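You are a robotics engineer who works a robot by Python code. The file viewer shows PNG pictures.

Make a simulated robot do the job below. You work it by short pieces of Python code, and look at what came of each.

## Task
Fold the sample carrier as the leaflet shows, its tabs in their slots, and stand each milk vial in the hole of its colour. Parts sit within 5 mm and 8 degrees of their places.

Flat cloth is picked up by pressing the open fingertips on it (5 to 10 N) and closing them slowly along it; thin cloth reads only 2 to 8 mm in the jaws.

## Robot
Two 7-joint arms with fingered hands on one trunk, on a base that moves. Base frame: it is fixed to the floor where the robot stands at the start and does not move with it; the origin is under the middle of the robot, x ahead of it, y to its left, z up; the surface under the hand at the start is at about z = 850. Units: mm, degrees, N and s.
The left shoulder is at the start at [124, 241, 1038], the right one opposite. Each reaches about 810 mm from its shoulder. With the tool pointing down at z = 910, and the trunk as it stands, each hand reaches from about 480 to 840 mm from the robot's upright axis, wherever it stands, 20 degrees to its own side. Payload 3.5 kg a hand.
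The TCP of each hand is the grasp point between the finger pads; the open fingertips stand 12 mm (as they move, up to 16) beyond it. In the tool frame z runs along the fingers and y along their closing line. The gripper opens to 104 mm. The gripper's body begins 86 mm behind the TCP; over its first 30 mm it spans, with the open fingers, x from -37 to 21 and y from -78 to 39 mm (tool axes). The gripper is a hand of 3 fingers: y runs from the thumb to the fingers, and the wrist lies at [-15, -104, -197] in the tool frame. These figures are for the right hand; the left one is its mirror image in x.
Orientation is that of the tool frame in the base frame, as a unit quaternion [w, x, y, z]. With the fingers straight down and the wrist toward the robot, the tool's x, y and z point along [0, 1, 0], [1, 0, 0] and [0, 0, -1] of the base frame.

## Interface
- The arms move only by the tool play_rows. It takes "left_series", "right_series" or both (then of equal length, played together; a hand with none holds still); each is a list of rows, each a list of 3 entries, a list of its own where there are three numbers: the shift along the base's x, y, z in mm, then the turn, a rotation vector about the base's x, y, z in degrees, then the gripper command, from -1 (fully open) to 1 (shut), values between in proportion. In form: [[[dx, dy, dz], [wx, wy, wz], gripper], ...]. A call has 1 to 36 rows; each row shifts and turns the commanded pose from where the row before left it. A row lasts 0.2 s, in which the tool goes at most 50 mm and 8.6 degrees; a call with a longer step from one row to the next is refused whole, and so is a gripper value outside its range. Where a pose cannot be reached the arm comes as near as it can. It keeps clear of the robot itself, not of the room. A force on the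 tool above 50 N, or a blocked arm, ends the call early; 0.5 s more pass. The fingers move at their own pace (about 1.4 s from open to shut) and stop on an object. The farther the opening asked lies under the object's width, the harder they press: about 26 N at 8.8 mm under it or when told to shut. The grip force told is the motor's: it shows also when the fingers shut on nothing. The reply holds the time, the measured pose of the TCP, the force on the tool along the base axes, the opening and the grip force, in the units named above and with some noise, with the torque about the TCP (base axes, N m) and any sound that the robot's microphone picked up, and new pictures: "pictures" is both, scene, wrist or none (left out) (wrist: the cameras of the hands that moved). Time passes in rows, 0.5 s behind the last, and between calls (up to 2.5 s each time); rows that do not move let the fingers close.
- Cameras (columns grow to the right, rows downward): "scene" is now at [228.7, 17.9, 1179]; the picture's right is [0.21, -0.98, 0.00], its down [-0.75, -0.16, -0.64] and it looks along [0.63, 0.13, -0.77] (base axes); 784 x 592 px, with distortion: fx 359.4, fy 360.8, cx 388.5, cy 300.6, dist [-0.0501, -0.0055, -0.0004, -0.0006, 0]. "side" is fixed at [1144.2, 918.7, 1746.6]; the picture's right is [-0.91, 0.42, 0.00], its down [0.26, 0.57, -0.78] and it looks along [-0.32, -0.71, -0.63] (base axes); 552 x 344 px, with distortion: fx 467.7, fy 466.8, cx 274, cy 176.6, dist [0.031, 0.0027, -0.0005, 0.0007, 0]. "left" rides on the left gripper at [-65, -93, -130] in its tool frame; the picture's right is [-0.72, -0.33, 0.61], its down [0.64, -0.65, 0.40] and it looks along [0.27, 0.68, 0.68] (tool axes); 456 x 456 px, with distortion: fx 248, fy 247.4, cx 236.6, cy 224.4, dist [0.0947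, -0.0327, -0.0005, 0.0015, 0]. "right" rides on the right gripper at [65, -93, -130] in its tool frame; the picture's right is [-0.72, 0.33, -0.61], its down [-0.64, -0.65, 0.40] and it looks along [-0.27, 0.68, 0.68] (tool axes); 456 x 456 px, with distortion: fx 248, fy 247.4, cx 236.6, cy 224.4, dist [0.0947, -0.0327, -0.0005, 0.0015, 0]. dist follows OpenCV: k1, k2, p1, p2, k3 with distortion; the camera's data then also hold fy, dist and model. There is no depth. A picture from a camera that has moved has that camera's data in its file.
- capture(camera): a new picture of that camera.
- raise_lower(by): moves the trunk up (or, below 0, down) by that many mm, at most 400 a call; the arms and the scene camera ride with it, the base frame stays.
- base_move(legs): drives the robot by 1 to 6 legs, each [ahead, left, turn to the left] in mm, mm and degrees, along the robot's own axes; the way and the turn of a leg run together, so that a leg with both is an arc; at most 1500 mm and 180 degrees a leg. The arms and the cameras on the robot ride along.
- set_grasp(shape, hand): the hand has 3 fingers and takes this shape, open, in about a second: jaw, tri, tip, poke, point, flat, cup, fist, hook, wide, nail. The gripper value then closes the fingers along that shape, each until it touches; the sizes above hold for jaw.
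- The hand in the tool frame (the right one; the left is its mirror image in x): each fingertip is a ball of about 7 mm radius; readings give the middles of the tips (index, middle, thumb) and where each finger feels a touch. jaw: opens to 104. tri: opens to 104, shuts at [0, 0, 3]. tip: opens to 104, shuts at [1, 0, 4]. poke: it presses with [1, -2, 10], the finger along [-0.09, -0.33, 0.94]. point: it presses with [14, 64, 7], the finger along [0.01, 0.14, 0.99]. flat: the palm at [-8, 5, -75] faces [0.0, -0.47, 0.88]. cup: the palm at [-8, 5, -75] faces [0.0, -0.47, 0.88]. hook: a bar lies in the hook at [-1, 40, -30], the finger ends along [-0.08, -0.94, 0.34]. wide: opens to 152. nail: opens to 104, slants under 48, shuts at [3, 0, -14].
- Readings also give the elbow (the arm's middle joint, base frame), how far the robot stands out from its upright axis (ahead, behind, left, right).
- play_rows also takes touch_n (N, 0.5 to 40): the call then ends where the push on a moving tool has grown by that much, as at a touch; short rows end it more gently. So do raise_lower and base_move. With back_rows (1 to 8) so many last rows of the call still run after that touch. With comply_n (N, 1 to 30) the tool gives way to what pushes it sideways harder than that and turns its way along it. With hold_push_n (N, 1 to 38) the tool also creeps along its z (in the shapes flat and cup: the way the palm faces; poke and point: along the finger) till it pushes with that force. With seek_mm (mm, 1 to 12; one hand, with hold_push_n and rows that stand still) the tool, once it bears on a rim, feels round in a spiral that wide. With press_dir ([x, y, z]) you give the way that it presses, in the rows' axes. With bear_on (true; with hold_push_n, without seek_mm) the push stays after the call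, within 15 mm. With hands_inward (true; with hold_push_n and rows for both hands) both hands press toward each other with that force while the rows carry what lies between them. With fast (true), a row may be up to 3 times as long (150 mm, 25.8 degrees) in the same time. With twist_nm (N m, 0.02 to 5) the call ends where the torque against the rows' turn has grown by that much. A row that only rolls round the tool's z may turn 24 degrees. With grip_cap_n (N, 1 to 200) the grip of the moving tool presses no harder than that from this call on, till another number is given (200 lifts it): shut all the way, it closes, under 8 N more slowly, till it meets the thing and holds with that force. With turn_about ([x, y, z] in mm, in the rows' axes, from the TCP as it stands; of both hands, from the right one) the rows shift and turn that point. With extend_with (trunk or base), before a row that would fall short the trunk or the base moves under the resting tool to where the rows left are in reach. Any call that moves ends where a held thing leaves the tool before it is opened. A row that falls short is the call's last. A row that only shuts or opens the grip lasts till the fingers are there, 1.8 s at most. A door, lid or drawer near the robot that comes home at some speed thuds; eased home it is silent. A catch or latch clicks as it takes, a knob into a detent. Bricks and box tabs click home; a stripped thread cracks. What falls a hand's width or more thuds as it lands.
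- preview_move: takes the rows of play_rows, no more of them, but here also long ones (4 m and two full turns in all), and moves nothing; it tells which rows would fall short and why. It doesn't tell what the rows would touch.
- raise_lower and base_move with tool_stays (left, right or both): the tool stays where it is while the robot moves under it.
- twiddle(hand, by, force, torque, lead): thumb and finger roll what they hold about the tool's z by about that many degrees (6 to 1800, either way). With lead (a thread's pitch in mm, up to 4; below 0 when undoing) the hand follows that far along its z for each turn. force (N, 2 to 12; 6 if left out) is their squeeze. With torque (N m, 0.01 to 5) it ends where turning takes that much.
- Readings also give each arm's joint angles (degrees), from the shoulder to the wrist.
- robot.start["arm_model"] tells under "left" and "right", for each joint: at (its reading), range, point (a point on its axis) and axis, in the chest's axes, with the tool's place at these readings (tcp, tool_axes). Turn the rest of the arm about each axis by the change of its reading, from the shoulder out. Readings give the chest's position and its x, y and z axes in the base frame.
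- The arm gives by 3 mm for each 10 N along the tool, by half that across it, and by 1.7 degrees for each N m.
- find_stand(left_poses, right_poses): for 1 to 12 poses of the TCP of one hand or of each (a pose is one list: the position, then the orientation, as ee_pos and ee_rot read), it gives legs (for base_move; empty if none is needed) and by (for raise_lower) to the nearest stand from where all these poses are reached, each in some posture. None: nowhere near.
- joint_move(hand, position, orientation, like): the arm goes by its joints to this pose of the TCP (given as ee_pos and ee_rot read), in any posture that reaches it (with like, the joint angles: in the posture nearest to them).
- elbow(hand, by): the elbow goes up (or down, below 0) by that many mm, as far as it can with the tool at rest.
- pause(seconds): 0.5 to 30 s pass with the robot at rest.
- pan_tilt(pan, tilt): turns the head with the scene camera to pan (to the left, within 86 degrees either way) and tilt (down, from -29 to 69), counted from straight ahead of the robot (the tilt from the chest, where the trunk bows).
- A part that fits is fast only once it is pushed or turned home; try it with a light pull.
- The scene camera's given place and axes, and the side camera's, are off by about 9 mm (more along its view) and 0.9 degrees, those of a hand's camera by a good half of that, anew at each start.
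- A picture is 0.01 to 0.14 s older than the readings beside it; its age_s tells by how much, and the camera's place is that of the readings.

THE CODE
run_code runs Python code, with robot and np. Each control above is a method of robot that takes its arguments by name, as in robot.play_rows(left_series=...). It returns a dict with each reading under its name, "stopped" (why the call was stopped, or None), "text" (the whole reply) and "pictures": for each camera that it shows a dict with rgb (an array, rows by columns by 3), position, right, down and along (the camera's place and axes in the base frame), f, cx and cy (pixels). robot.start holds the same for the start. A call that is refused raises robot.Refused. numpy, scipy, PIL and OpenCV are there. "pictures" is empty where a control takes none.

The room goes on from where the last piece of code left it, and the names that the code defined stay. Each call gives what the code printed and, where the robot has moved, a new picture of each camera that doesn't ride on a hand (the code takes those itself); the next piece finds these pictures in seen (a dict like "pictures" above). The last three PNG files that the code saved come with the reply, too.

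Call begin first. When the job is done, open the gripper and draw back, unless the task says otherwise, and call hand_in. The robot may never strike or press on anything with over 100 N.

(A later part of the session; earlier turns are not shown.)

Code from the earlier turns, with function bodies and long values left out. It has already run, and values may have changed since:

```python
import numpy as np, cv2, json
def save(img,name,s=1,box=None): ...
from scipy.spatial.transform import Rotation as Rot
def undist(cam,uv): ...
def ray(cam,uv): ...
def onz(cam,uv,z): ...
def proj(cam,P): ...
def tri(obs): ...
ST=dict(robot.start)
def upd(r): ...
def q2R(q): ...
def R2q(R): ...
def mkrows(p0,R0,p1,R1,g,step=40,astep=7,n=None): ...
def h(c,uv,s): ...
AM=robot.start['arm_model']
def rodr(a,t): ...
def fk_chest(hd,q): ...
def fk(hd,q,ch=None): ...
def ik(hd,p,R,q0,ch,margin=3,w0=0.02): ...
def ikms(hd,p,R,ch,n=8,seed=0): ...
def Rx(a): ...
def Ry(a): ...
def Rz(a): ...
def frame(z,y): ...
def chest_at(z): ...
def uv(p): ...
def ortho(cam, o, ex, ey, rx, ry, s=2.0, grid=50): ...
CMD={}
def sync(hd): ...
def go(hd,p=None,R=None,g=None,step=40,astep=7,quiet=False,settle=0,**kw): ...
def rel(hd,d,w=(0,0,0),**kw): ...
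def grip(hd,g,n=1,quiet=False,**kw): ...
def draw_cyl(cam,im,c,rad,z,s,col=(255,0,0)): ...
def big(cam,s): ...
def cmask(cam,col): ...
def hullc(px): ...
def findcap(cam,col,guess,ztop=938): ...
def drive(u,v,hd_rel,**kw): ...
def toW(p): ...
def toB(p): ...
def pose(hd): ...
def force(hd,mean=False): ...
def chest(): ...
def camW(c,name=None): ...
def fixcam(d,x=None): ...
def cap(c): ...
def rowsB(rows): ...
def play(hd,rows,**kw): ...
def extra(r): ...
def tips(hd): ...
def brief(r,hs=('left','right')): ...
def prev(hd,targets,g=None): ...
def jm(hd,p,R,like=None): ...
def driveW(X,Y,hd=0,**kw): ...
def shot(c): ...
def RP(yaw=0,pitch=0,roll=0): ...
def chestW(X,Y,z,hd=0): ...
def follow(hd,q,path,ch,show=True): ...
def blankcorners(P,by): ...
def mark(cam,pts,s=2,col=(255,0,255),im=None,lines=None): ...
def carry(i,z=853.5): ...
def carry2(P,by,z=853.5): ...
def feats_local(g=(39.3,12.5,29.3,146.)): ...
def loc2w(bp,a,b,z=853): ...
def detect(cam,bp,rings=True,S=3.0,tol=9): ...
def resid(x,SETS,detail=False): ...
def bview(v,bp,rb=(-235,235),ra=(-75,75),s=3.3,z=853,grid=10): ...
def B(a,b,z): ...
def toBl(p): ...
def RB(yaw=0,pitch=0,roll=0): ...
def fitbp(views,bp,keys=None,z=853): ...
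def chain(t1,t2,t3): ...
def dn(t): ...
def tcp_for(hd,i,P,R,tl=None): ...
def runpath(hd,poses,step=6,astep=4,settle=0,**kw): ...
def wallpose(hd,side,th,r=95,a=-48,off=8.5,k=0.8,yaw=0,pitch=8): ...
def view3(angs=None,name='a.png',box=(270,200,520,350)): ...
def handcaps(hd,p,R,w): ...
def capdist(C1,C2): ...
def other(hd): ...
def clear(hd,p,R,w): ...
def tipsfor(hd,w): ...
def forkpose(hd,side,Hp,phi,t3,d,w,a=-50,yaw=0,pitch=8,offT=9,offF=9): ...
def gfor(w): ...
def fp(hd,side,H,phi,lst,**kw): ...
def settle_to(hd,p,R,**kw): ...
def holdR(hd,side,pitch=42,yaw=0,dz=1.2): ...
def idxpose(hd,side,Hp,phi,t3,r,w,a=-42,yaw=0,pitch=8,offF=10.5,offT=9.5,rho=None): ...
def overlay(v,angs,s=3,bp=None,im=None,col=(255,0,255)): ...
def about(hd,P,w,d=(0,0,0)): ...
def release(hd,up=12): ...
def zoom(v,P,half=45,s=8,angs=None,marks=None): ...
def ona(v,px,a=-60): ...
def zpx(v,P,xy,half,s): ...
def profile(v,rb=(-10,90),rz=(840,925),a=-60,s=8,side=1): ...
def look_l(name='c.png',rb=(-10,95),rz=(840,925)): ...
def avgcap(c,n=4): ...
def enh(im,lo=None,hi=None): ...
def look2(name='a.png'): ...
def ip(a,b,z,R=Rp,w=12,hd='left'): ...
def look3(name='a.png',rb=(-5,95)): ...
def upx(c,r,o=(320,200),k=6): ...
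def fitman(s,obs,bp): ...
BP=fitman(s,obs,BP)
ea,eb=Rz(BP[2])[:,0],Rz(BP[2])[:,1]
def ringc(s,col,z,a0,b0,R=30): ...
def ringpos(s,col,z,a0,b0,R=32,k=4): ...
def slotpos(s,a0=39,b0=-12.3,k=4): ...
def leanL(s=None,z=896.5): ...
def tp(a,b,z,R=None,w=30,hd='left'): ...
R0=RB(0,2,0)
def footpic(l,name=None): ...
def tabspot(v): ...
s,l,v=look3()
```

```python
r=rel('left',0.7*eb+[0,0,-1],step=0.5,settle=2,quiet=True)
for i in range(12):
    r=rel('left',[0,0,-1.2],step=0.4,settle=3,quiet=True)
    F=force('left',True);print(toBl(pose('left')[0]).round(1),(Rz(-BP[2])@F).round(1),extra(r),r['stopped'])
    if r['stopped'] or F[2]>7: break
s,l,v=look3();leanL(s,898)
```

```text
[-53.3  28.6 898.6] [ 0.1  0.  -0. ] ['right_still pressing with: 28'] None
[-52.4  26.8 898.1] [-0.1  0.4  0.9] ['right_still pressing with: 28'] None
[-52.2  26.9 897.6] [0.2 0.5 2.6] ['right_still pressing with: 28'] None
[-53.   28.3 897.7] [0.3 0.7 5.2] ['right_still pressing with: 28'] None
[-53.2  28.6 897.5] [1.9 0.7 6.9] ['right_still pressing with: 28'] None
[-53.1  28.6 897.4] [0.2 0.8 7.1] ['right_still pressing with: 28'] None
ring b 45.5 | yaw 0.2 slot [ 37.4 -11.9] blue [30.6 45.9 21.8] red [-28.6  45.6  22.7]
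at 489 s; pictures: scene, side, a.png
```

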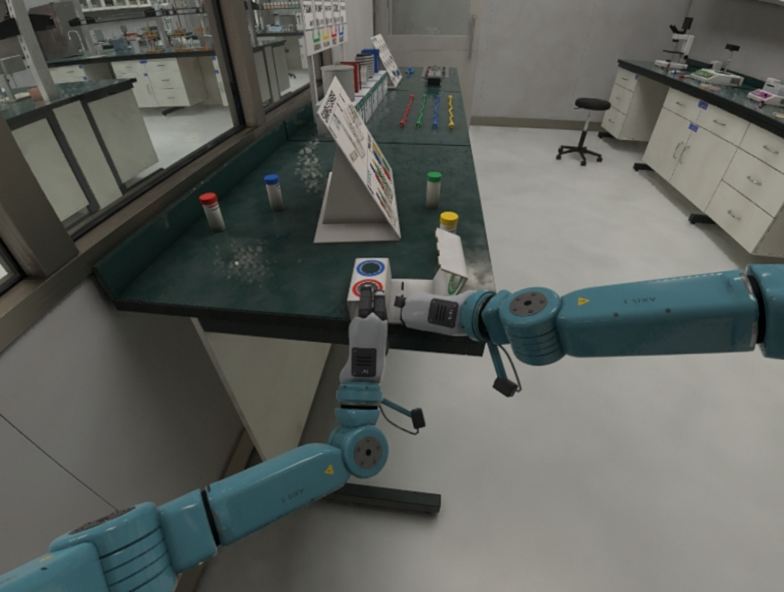

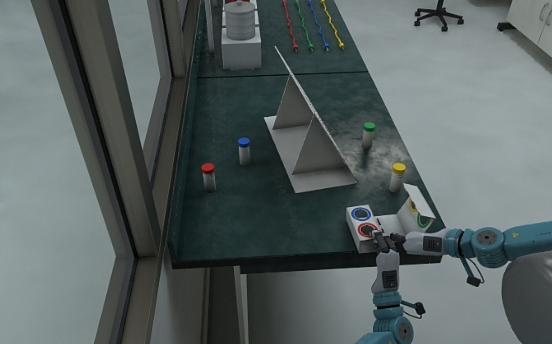

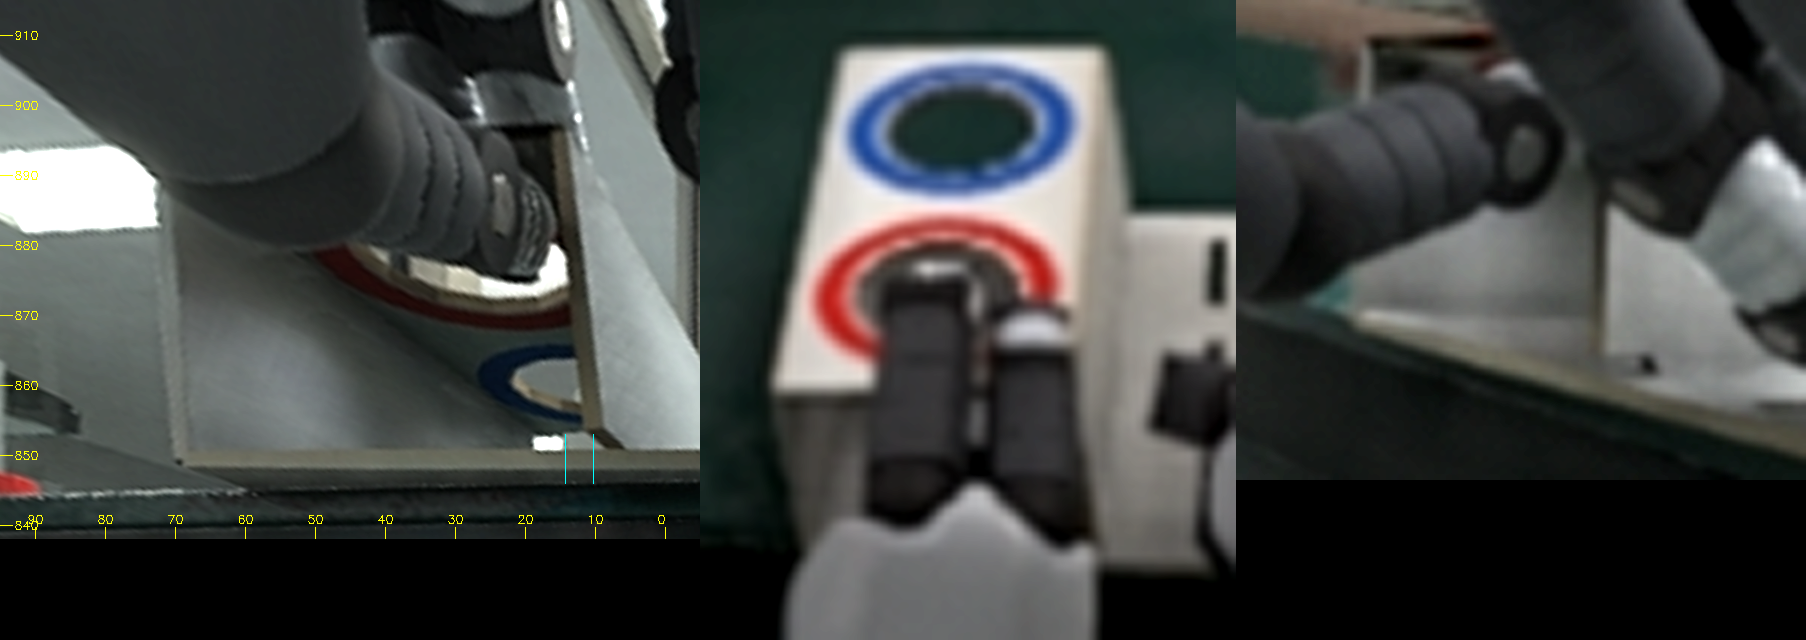

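```python
def pressL(Fmax,dz=1.2,n=14,hd='left',verbose=False):
    heard=False
    for i in range(n):
        r=rel(hd,[0,0,-dz],step=dz/2,settle=2,quiet=True)
        F=force(hd,True);heard|='heard' in r['text']
        if verbose or 'heard' in r['text']: print(toBl(pose(hd)[0]).round(1),(Rz(-BP[2])@F).round(1),extra(r),r['stopped'])
        if r['stopped'] or F[2]>Fmax: break
    print('pressed',toBl(pose(hd)[0]).round(1),(Rz(-BP[2])@F).round(1),'cmd',toBl(CMD[hd][0]).round(1),'heard',heard)
    return heard
print(toBl(CMD['left'][0]))
r=rel('left',[0,0,8.5],step=1.5,settle=1,quiet=True)
r=go('left',B(-53,42,899.5),R0,step=2,settle=2,quiet=True)
h_=pressL(6.5)
s,l,v=look3('b.png')
if not h_:
    r=runpath('left',[(CMD['left'][0]-9*eb+[0,0,1.0],R0),(CMD['left'][0]-18*eb+[0,0,0.6],R0)],step=1.2,settle=3);brief(r,('left',))
    s,l,v=look3();leanL(s,898)
```

```text
[-53.   28.9 893.1]
pressed [-51.7  42.2 896.3] [-0.1 -0.4  7. ] cmd [-53.   42.  893.5] heard False
t=502 stop=None
  left p=[  0.4 190.2 896.3] F=[0.2 0.8 5.4]m w=0.0 gf=19.9 q=[47, 8, -69, 70, -98, -69, 122] el=[-387  380  872]
     touch [[4.2, 186.7, 899.5], [3.9, 201.9, 898.2], [2.8, 192.8, 895.9]]
  # right_still pressing with: 28
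ring b 39.6 | yaw 0.1 slot [ 37.6 -11.6] blue [30.3 40.3 21.8] red [-28.5  40.2  22.5]
at 502 s; pictures: scene, side, b.png, a.png
```

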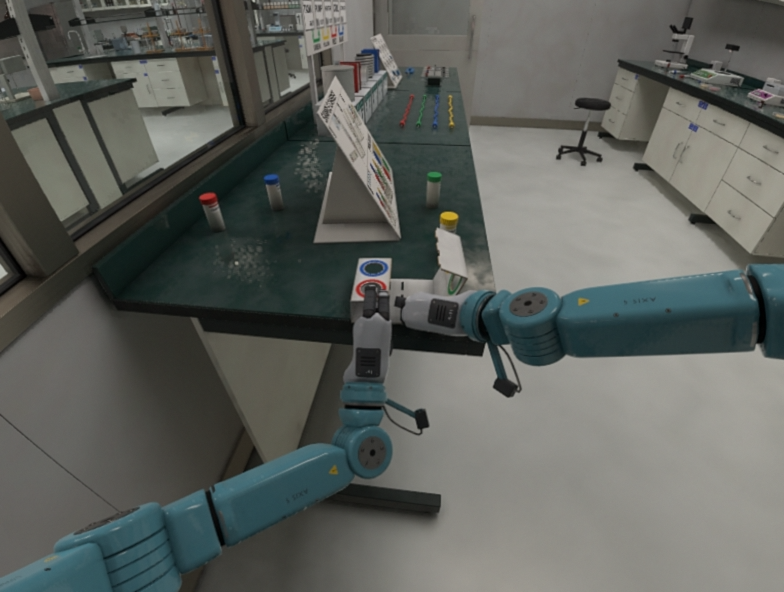

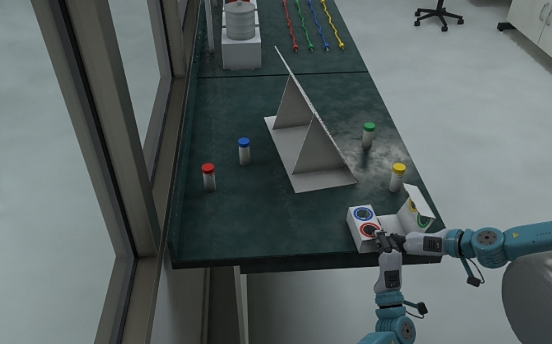

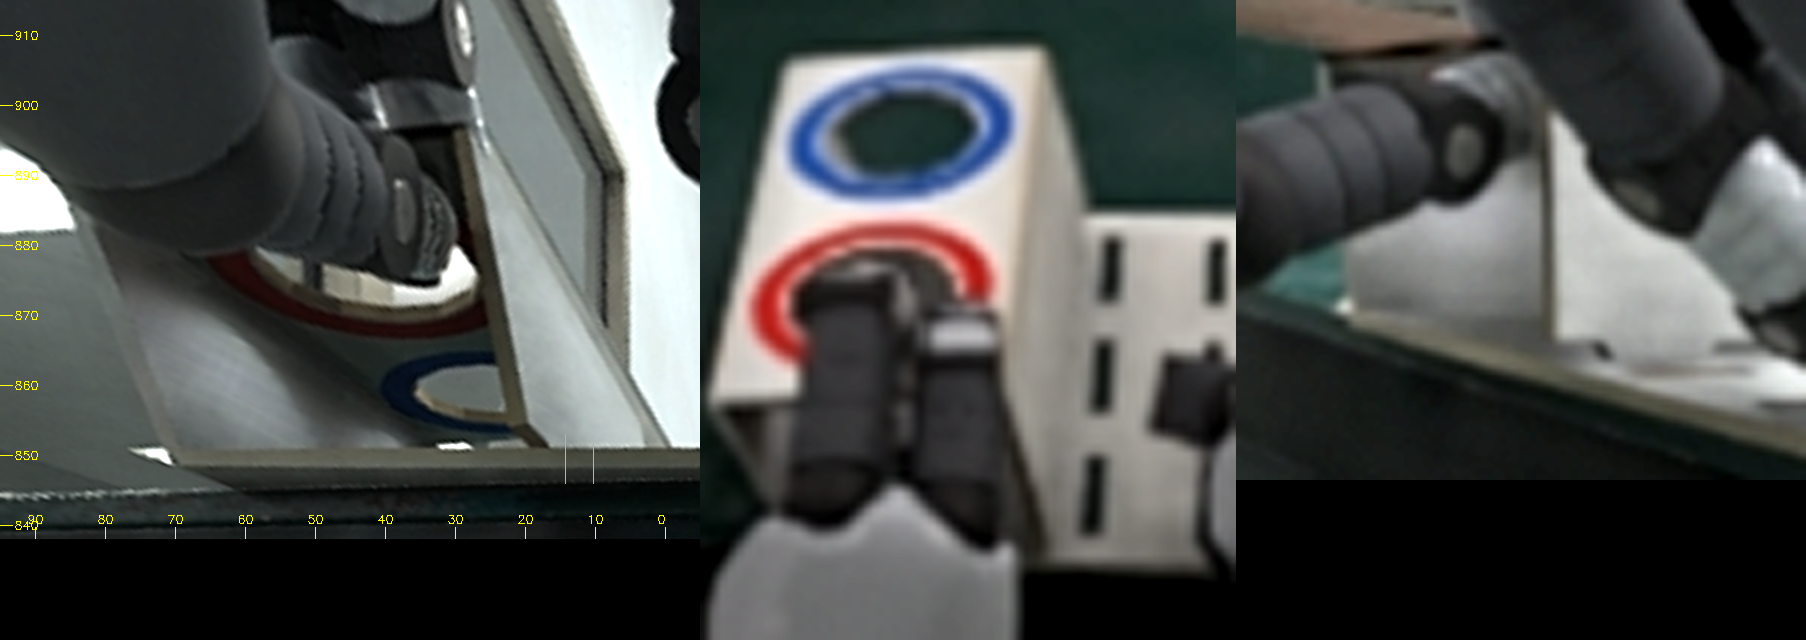

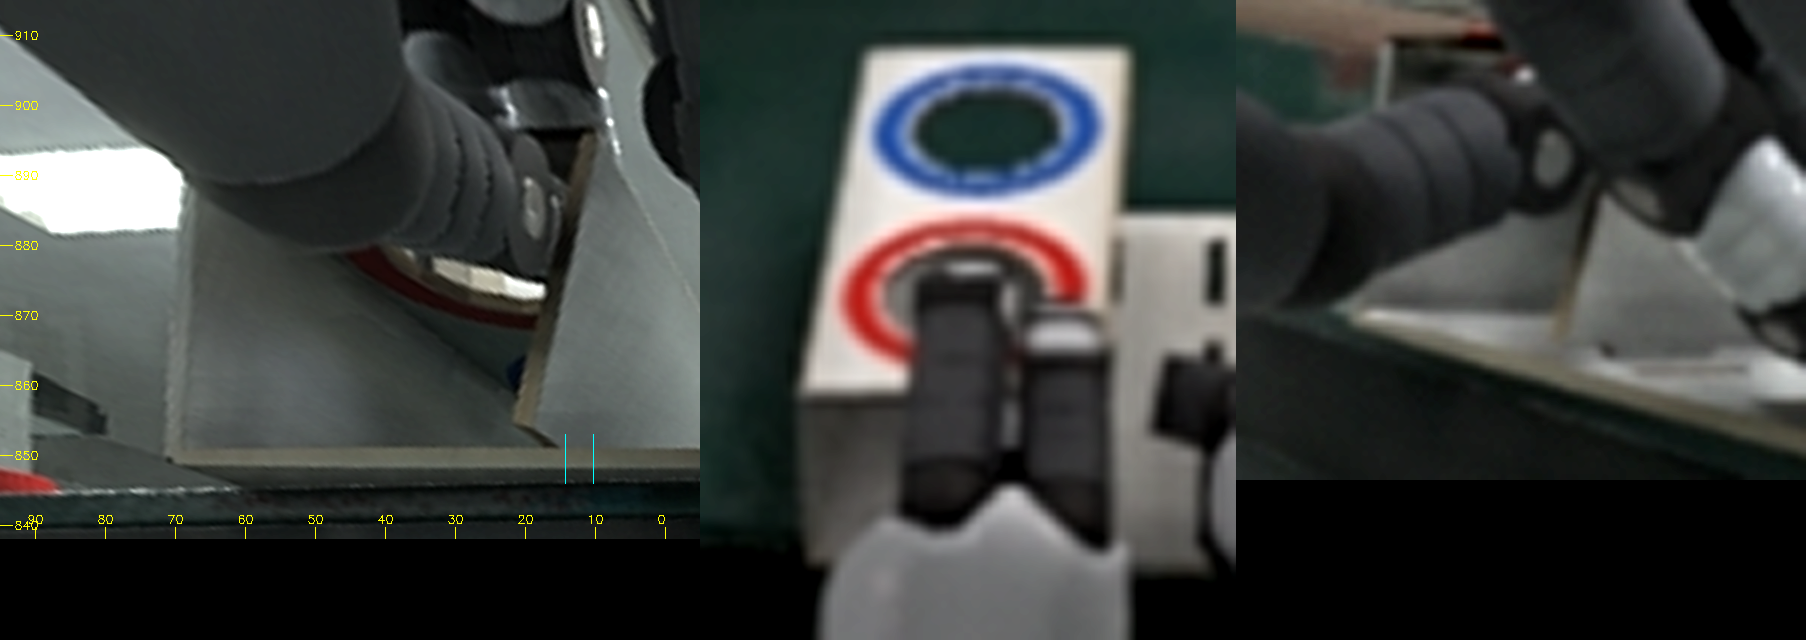

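```python
r=grip('left',1,n=25,quiet=True)
r=go('left',B(-53,25.5,900.3),R0,step=1.5,settle=25);print(toBl(pose('left')[0]))
s,l,v=look3();leanL(s,899)
```

```text
t=514 stop=None
  left p=[ -0.4 192.2 899.4] F=[-0.7  0.7 -1.4]m w=0.0 gf=20.2 q=[47, 9, -69, 71, -98, -68, 121] el=[-384  385  869]
     touch [[4.3, 186.4, 900.0], [2.4, 203.3, 899.0], [2.3, 192.7, 897.4]]
  # right_still pressing with: 28
[-52.8  25.2 899.4]
ring b 40.7 | yaw 0.3 slot [ 37.4 -11.8] blue [30.3 41.2 21.8] red [-28.9  40.8  22.7]
at 514 s; pictures: scene, side, a.png
```

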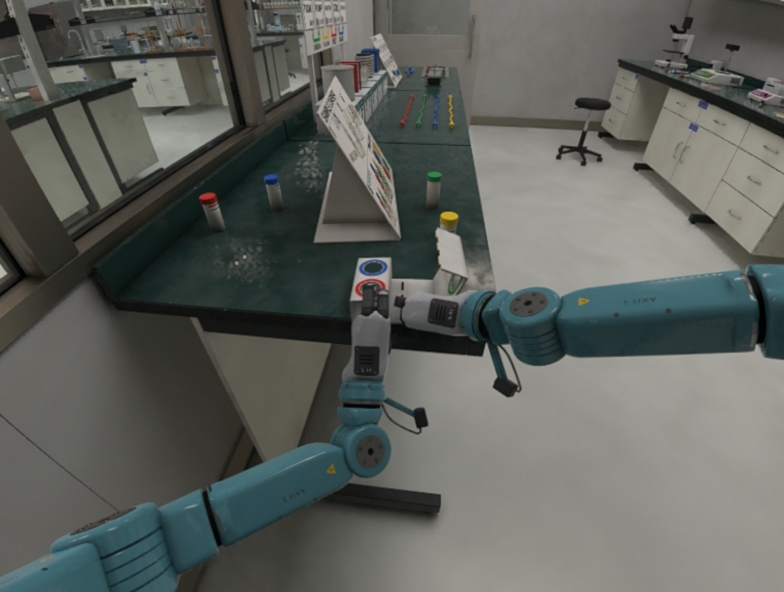

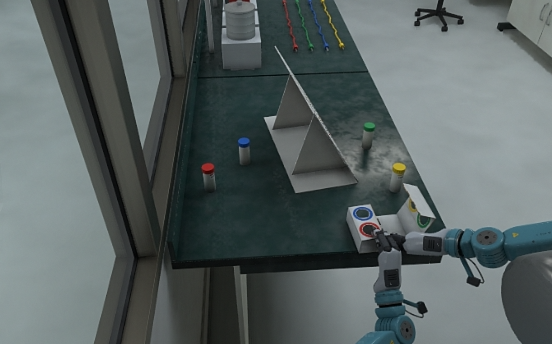

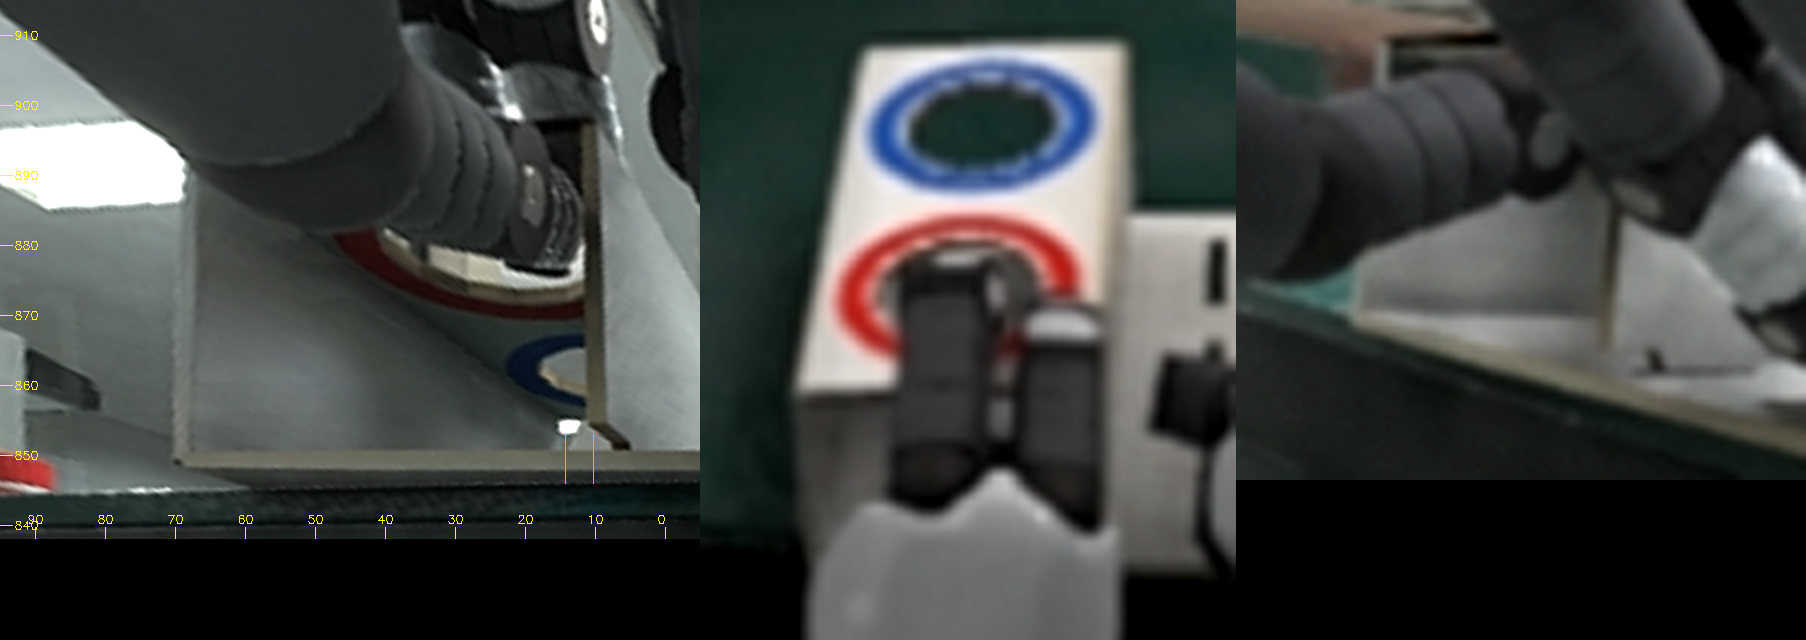

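```python
r=rel('left',1.8*eb,step=0.4,settle=4);print(toBl(pose('left')[0]))
s,l,v=look3();leanL(s,899)
```

```text
t=516 stop=None
  left p=[  0.3 194.3 899. ] F=[-0.1  0.2 -1.1]m w=0.0 gf=20.2 q=[47, 9, -69, 72, -98, -68, 121] el=[-389  389  871]
     touch [[5.4, 188.5, 900.1], [2.7, 205.8, 898.3], [3.7, 195.7, 897.4]]
  # right_still pressing with: 28
[-51.9  27.3 899. ]
ring b 42.5 | yaw 0.3 slot [ 37.5 -11.7] blue [30.3 43.1 21.7] red [-28.9  42.8  22.8]
at 516 s; pictures: scene, side, a.png
```

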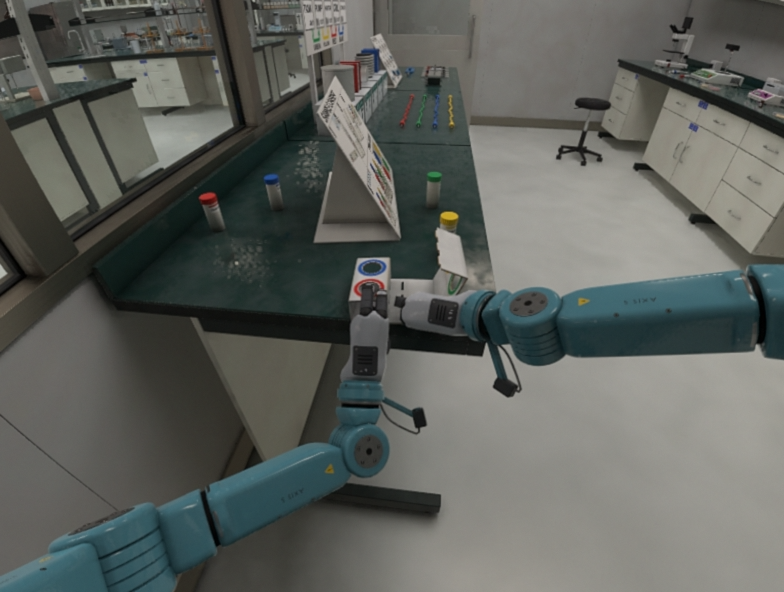

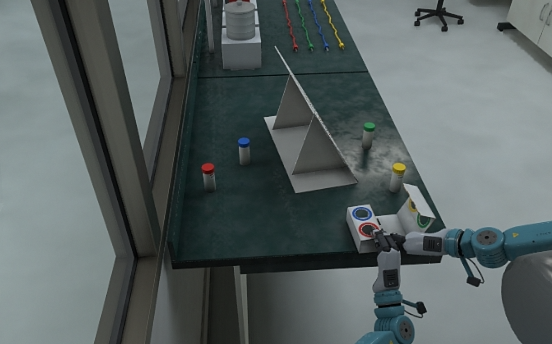

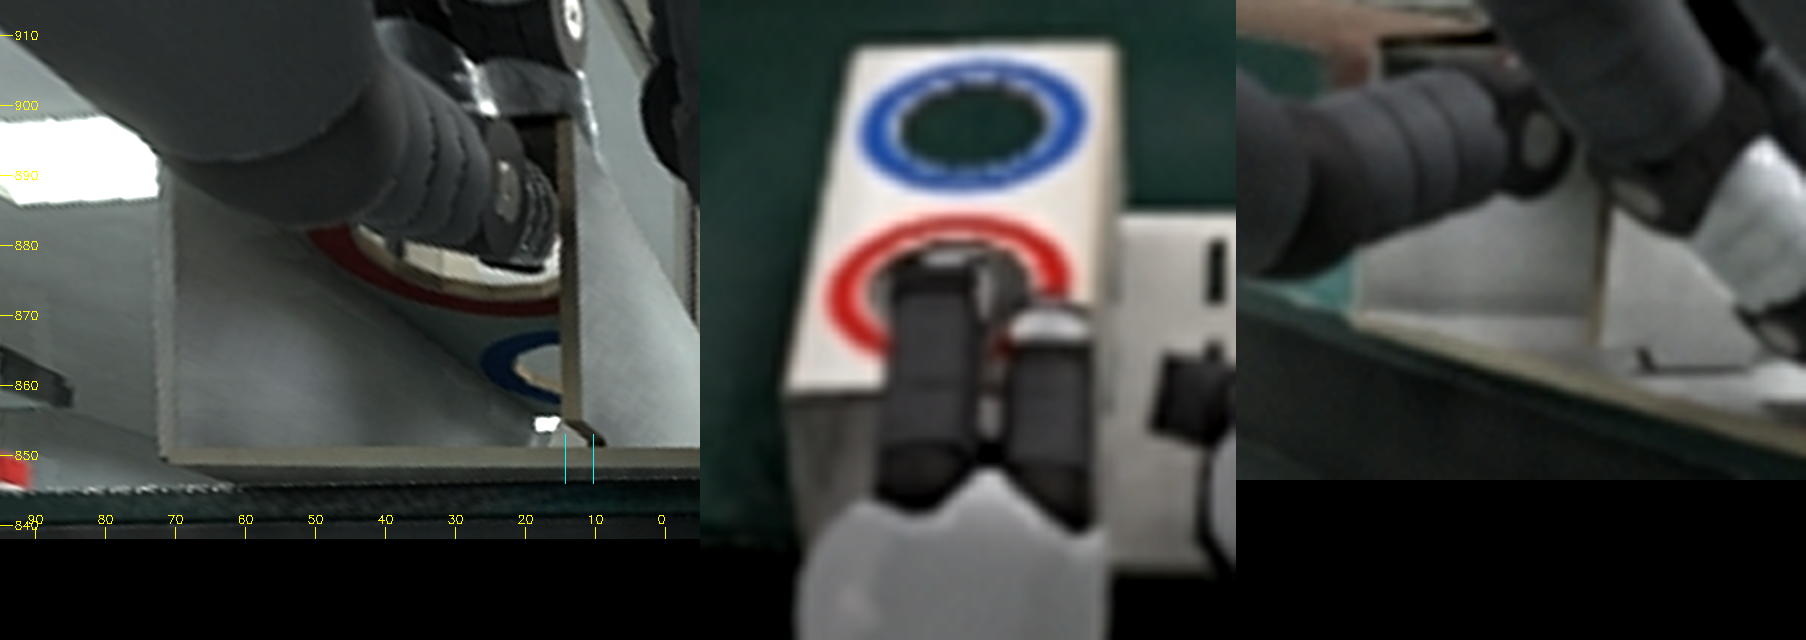

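```python
h_=pressL(7,verbose=True)
s,l,v=look3();leanL(s,897)
```

```text
[-53.3  27.3 896.9] [-0.2 -0.4  0.2] ['right_still pressing with: 28'] None
[-53.3  27.4 896.5] [-0.4  0.   0.8] ['right_still pressing with: 28', 'heard: click, click, click'] None
[-52.1  26.1 898.2] [-0.5 -0.2  2.7] ['right_still pressing with: 28'] None
[-52.1  25.8 897.9] [-0.4 -0.3  2.7] ['right_still pressing with: 28'] None
[-52.5  25.7 895.5] [ 0.2 -1.1  4. ] ['right_still pressing with: 28'] None
[-52.5  25.7 895.2] [ 0.7 -1.5  4.7] ['right_still pressing with: 28'] None
[-52.6  25.3 895. ] [ 0.8 -1.1  5.9] ['right_still pressing with: 28'] None
[-52.9  27.8 894.1] [-0.   1.2  7.9] ['right_still pressing with: 28'] None
pressed [-52.9  27.8 894.1] [-0.   1.2  7.9] cmd [-53.   27.3 890.7] heard True
ring b 41.0 | yaw -0.3 slot [ 37.4 -11.8] blue [30.3 41.5 21.8] red [-28.2  41.9  22.3]
at 526 s; pictures: scene, side, a.png
```

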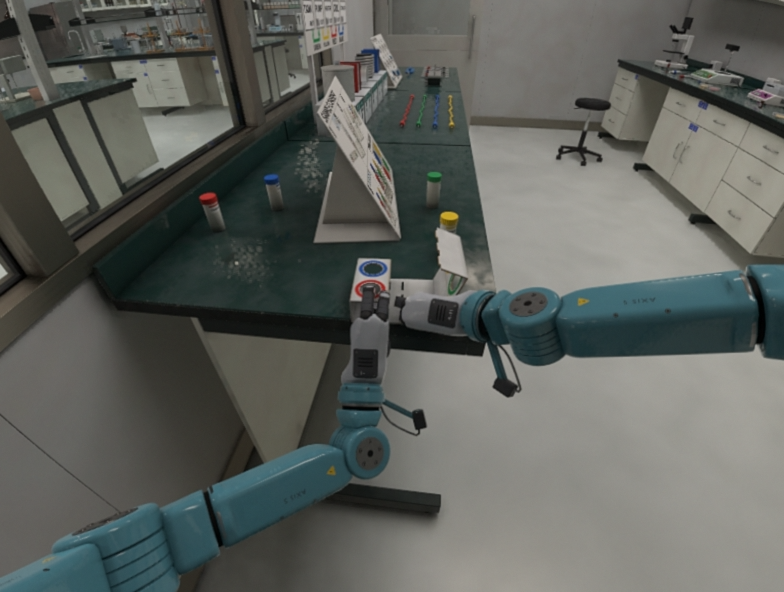

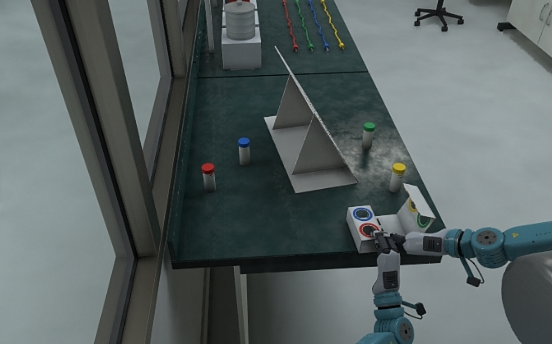

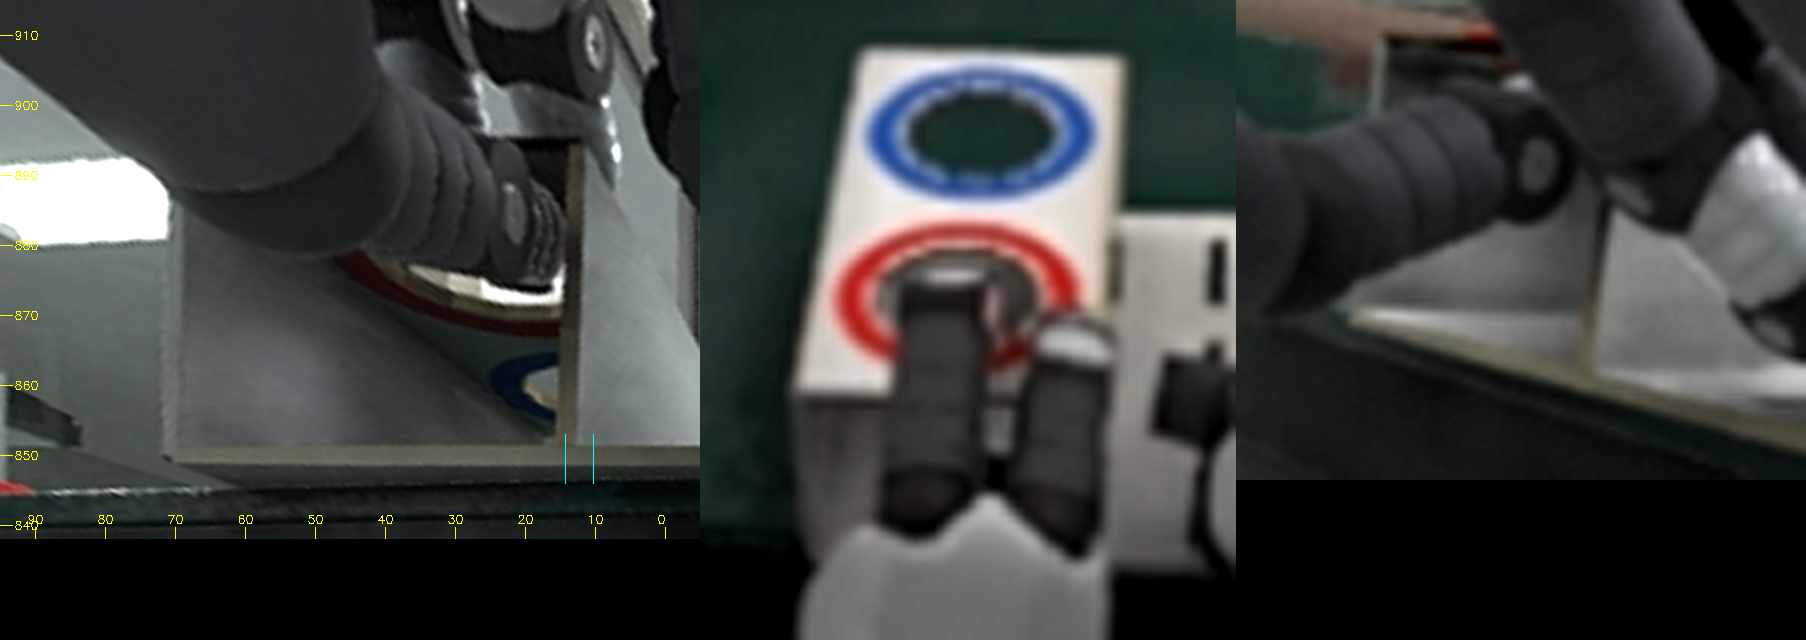

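```python
r=grip('left',gfor(20),n=4)
print([toBl(t).round(1) for t in tips('left')])
r=go('left',B(-53,29,895),R0,step=2,settle=1,quiet=True)
r=go('left',B(-95,32,895),R0,step=7,settle=3)
s,l,v=look3();leanL(s,897)
```

```text
t=529 stop=None
  left p=[  0.7 194.5 896.4] F=[-0.1  0.2  0.3]m w=19.9 gf=0.1 q=[47, 9, -69, 70, -99, -69, 122] el=[-388  384  875]
  # right_still pressing with: 28
[array([-47.4,  21.7, 913.6]), array([-46.9,  39.3, 913.3]), array([-48.7,  27. , 879.3])]
t=532 stop=None
  left p=[-42.5 195.1 894.7] F=[ 0.  -0.1 -0.3]m w=19.9 gf=0.0 q=[42, 13, -70, 81, -99, -70, 116] el=[-415  407  857]
  # right_still pressing with: 28
ring b 41.0 | yaw -0.2 slot [ 37.4 -11.7] blue [30.4 41.6 21.9] red [-28.1  41.8  22.2]
at 532 s; pictures: scene, side, a.png
```

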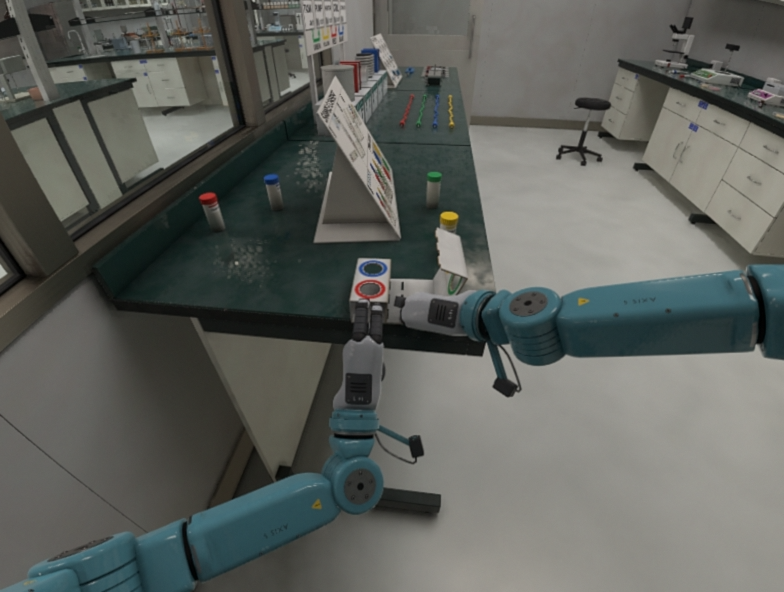

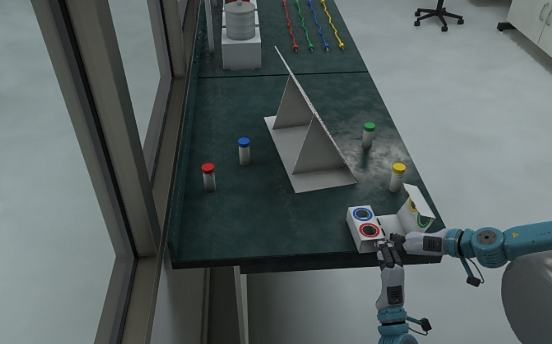

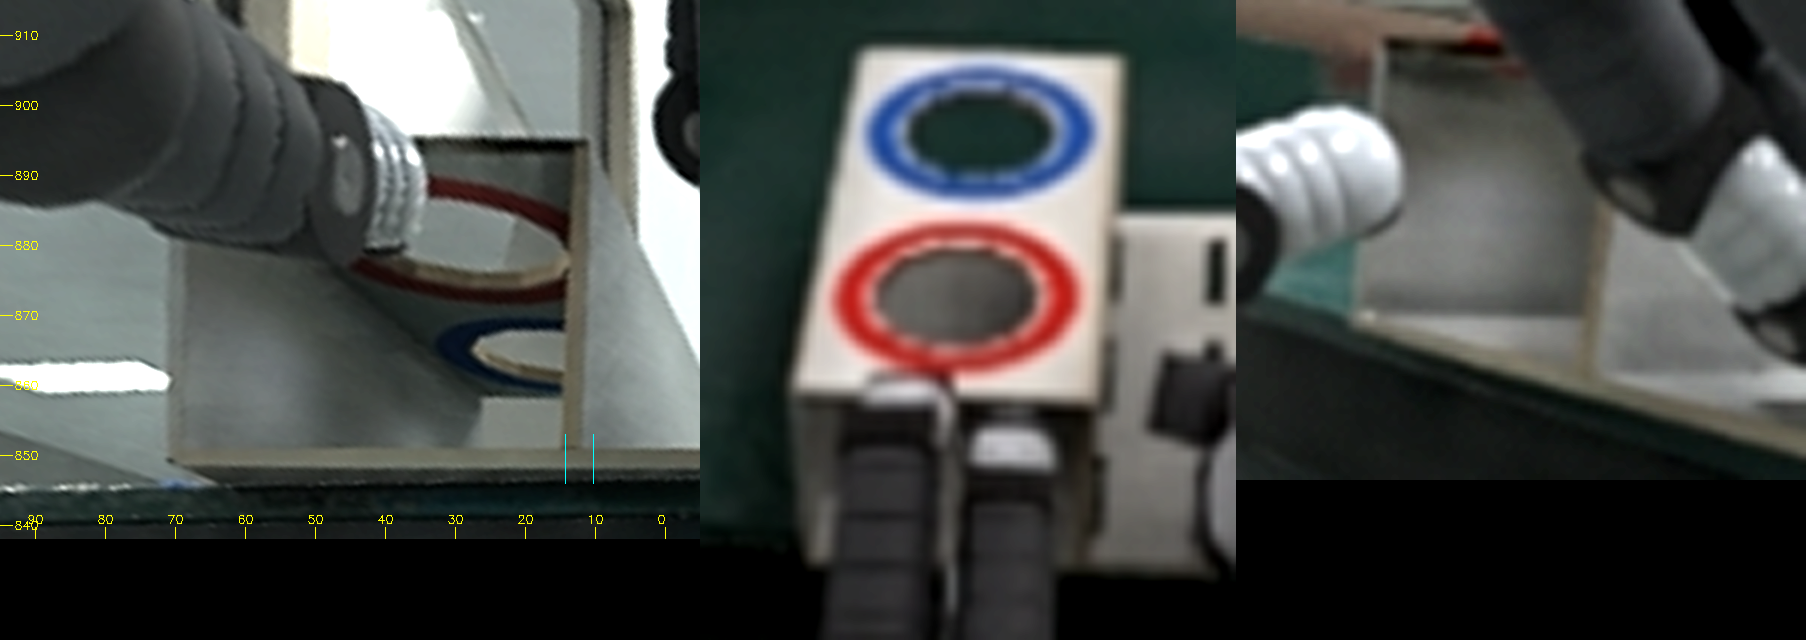

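```python
ch=chest()
qL=np.array(ST['left_joint angles'],float);qR=np.array(ST['right_joint angles'],float)
print(np.array(AM['left']['range']).round())
def lerp(P,n=4):
    out=[]
    for (p0,R0_),(p1,R1_) in zip(P[:-1],P[1:]):
        wv=Rot.from_matrix(R1_@R0_.T).as_rotvec()
        for k in range(1,n+1): out.append((p0+(p1-p0)*k/n,Rot.from_rotvec(wv*k/n).as_matrix()@R0_))
    return out
for pitch,roll,yaw in((40,78,0),(35,55,0),(30,70,10)):
    RH=RB(yaw,pitch,roll);tl=tipsfor('left',8)
    pH=B(-50,25,904)-RH@tl[0]
    print(pitch,roll,[toBl(pH+RH@t).round(0) for t in tl],'cam',toBl(pH+RH@[-65,-93,-130]).round())
    follow('left',qL,lerp([CMD['left'],(B(-120,60,930),R0),(pH+[-40,0,30],RH),(pH,RH)],2),ch)
VERB=True
Hp=chain(68,0,0)[1]
path=[idxpose('right',-1,Hp,68,t2,r_,34,a=-47,pitch=4,offT=9) for t2,r_ in((5,38),(20,40),(35,41),(50,43),(65,45),(80,47),(92,48),(100,49),(105,49.5))]
ent=idxpose('right',-1,Hp,68,2,33,34,a=-105,pitch=4,offT=12.5,offF=14)
follow('right',qR,lerp([CMD['right'],(CMD['right'][0]+[-60,0,40],CMD['right'][1]),(ent[0]+[-30,0,20],RB(0,10,0)),ent],3)+path,ch)
```

```text
[[ -66.  170.]
 [ -23.  147.]
 [-147.  147.]
 [   2.  144.]
 [-164.  164.]
 [-115.  115.]
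 [-172.  172.]]
40 78 [array([-50.,  25., 904.]), array([-39.,  28., 917.]), array([-50.,  48., 906.])] cam [-204.  115.  929.]
    [41, 17, -68, 90, -97, -69, 111] e 0 0 el [-427.  425.  858.]
    [39, 21, -67, 97, -95, -68, 108] e 0 0 el [-436.  443.  860.]
    [65, 41, -83, 116, -50, -45, 70] e 0 0 el [-393.  541.  966.]
    [122, 31, -126, 112, 7, -28, 50] e 0 0 el [-329.  509. 1192.]
    [119, 29, -125, 106, 5, -25, 51] e 0 0 el [-320.  502. 1177.]
    [115, 27, -124, 100, 3, -22, 51] e 0 0 el [-311.  494. 1162.]
35 55 [array([-50.,  25., 904.]), array([-42.,  35., 916.]), array([-55.,  47., 898.])] cam [-222.   77.  892.]
    [41, 17, -68, 90, -97, -69, 111] e 0 0 el [-427.  425.  858.]
    [39, 21, -67, 97, -95, -68, 108] e 0 0 el [-436.  443.  860.]
    [54, 35, -75, 114, -59, -51, 75] e 0 0 el [-407.  515.  924.]
    [86, 39, -92, 117, -8, -47, 44] e 0 0 el [-349.  538. 1042.]
    [84, 37, -92, 111, -10, -43, 46] e 0 0 el [-344.  529. 1034.]
    [83, 34, -92, 105, -12, -40, 47] e 0 0 el [-339.  520. 1025.]
30 70 [array([-50.,  25., 904.]), array([-43.,  32., 918.]), array([-56.,  48., 903.])] cam [-223.   73.  892.]
    [41, 17, -68, 90, -97, -69, 111] e 0 0 el [-427.  425.  858.]
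    [39, 21, -67, 97, -95, -68, 108] e 0 0 el [-436.  443.  860.]
    [56, 34, -77, 114, -56, -54, 66] e 0 0 el [-400.  513.  928.]
    [86, 35, -91, 118, -3, -57, 28] e 0 0 el [-335.  521. 1040.]
    [85, 33, -92, 112, -5, -53, 29] e 0 0 el [-332.  514. 1033.]
    [84, 31, -92, 106, -7, -48, 30] e 0 0 el [-329.  505. 1026.]
t3 5 rho -48 thumb d 7 off 9 a -51 toflap 9 mid(30,25) (-38.3, 10, 7)
t3 20 rho -35 thumb d 7 off 9 a -51 toflap 11 mid(31,25) (-27.7, 10, 7)
t3 35 rho -22 thumb d 9 off 9 a -51 toflap 12 mid(32,25) (-29.0, 10, 2)
t3 50 rho -8 thumb d 10 off 9 a -51 toflap 14 mid(33,24) (-14.9, 9, 10)
t3 65 rho 5 thumb d 12 off 9 a -51 toflap 15 mid(35,24) (-6.3, 10, 10)
t3 80 rho 18 thumb d 15 off 9 a -51 toflap 16 mid(36,24) (-16.4, 10, 10)
t3 92 rho 24 thumb d 20 off 9 a -51 toflap 20 mid(36,23) (-16.0, 10, 10)
t3 100 rho 28 thumb d 25 off 9 a -51 toflap 23 mid(36,22) (-13.6, 10, 10)
t3 105 rho 29 thumb d 29 off 9 a -51 toflap 25 mid(36,21) (-11.8, 10, 10)
t3 2 rho -60 thumb d 8 off 12 a -108 toflap 13 mid(22,27) (3.2, 9, 9)
    [107, 33, -119, 105, -4, -26, 47] e 0 0 el [-227. -245. 1121.]
    [109, 35, -120, 110, -2, -29, 46] e 0 0 el [-229. -251. 1133.]
    [112, 35, -120, 116, 0, -33, 46] e 0 0 el [-232. -256. 1144.]
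    [91, 43, -110, 121, -35, -52, 70] e 0 0 el [-254. -288. 1056.]
    [75, 39, -106, 118, -57, -76, 89] e 0 0 el [-267. -272.  993.]
    [64, 30, -101, 110, -68, -97, 102] e 0 0 el [-280. -231.  939.]
    [59, 23, -95, 102, -69, -104, 118] e 0 0 el [-289. -200.  915.]
    [55, 17, -88, 95, -67, -108, 134] e 0 0 el [-299. -168.  897.]
    [52, 11, -80, 90, -63, -110, 150] e 0 0 el [-310. -138.  884.]
    [57, 10, -81, 78, -62, -101, 148] e 0 0 el [-289. -133.  905.]
    [59, 13, -86, 79, -65, -99, 140] e 0 0 el [-282. -146.  912.]
    [62, 16, -91, 80, -67, -96, 131] e 0 0 el [-276. -159.  920.]
    [64, 19, -95, 82, -69, -92, 122] e 0 0 el [-269. -174.  931.]
    [67, 21, -99, 84, -70, -88, 113] e 0 0 el [-263. -188.  944.]
    [70, 24, -103, 87, -70, -82, 105] e 0 0 el [-257. -199.  957.]
    [72, 25, -105, 87, -70, -80, 100] e 0 0 el [-254. -203.  963.]
    [72, 25, -106, 87, -70, -78, 98] e 0 0 el [-253. -204.  965.]
    [72, 24, -106, 87, -70, -78, 98] e 0 0 el [-253. -202.  965.]
at 532 s; pictures: none, as the robot has not moved
```

```python
r=go('left',B(-125,70,930),R0,g=gfor(8),step=15,quiet=True)
r=release('right',14)
pR=CMD['right'][0]
r=runpath('right',[(pR-30*ea+[0,0,15],CMD['right'][1]),(pR-75*ea-25*eb+[0,0,40],CMD['right'][1])],step=15);brief(r,('right',))
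RH=RB(0,40,78);tl=tipsfor('left',8);pH=B(-49,25,904)-RH@tl[0]
print(clear('left',pH,RH,8),clear('left',pH+[-40,0,30],RH,8))
r=runpath('left',[(pH+[-40,0,30],RH),(pH+[0,0,10],RH)],step=20,astep=7,settle=3);brief(r,('left',))
sync('left');r=settle_to('left',pH+[0,0,8],RH)
print([toBl(t).round(1) for t in tips('left')])
s,l,v=view3({1:(90,90,90),-1:(68,2,87)},box=(290,170,550,350))
```

```text
t=537 stop=None
  right p=[-63.5  92.2 902.5] F=[-0.2 -0.2 -0.5] w=5.2 gf=0.1 q=[114, 42, -123, 121, 0, -31, 44] el=[-244 -283 1147]
(43.5, 4, 6) (40.9, 4, 6)
t=542 stop=None
  left p=[  1.2 203.4 919. ] F=[0.3 0.1 0. ]m w=7.4 gf=0.0 q=[105, 33, -107, 101, 25, -26, 18] el=[-317  515 1115]
t=543 stop=None
  left p=[  0.4 204.9 916.6] F=[-0.1 -0.1  0.1]m w=7.4 gf=0.1 q=[104, 33, -106, 101, 24, -26, 18] el=[-319  516 1114]
[array([-50.6,  26.4, 911.6]), array([-38.7,  29.5, 923.9]), array([-49. ,  48.6, 913. ])]
at 543 s; pictures: scene, side, a.png, b.png
```

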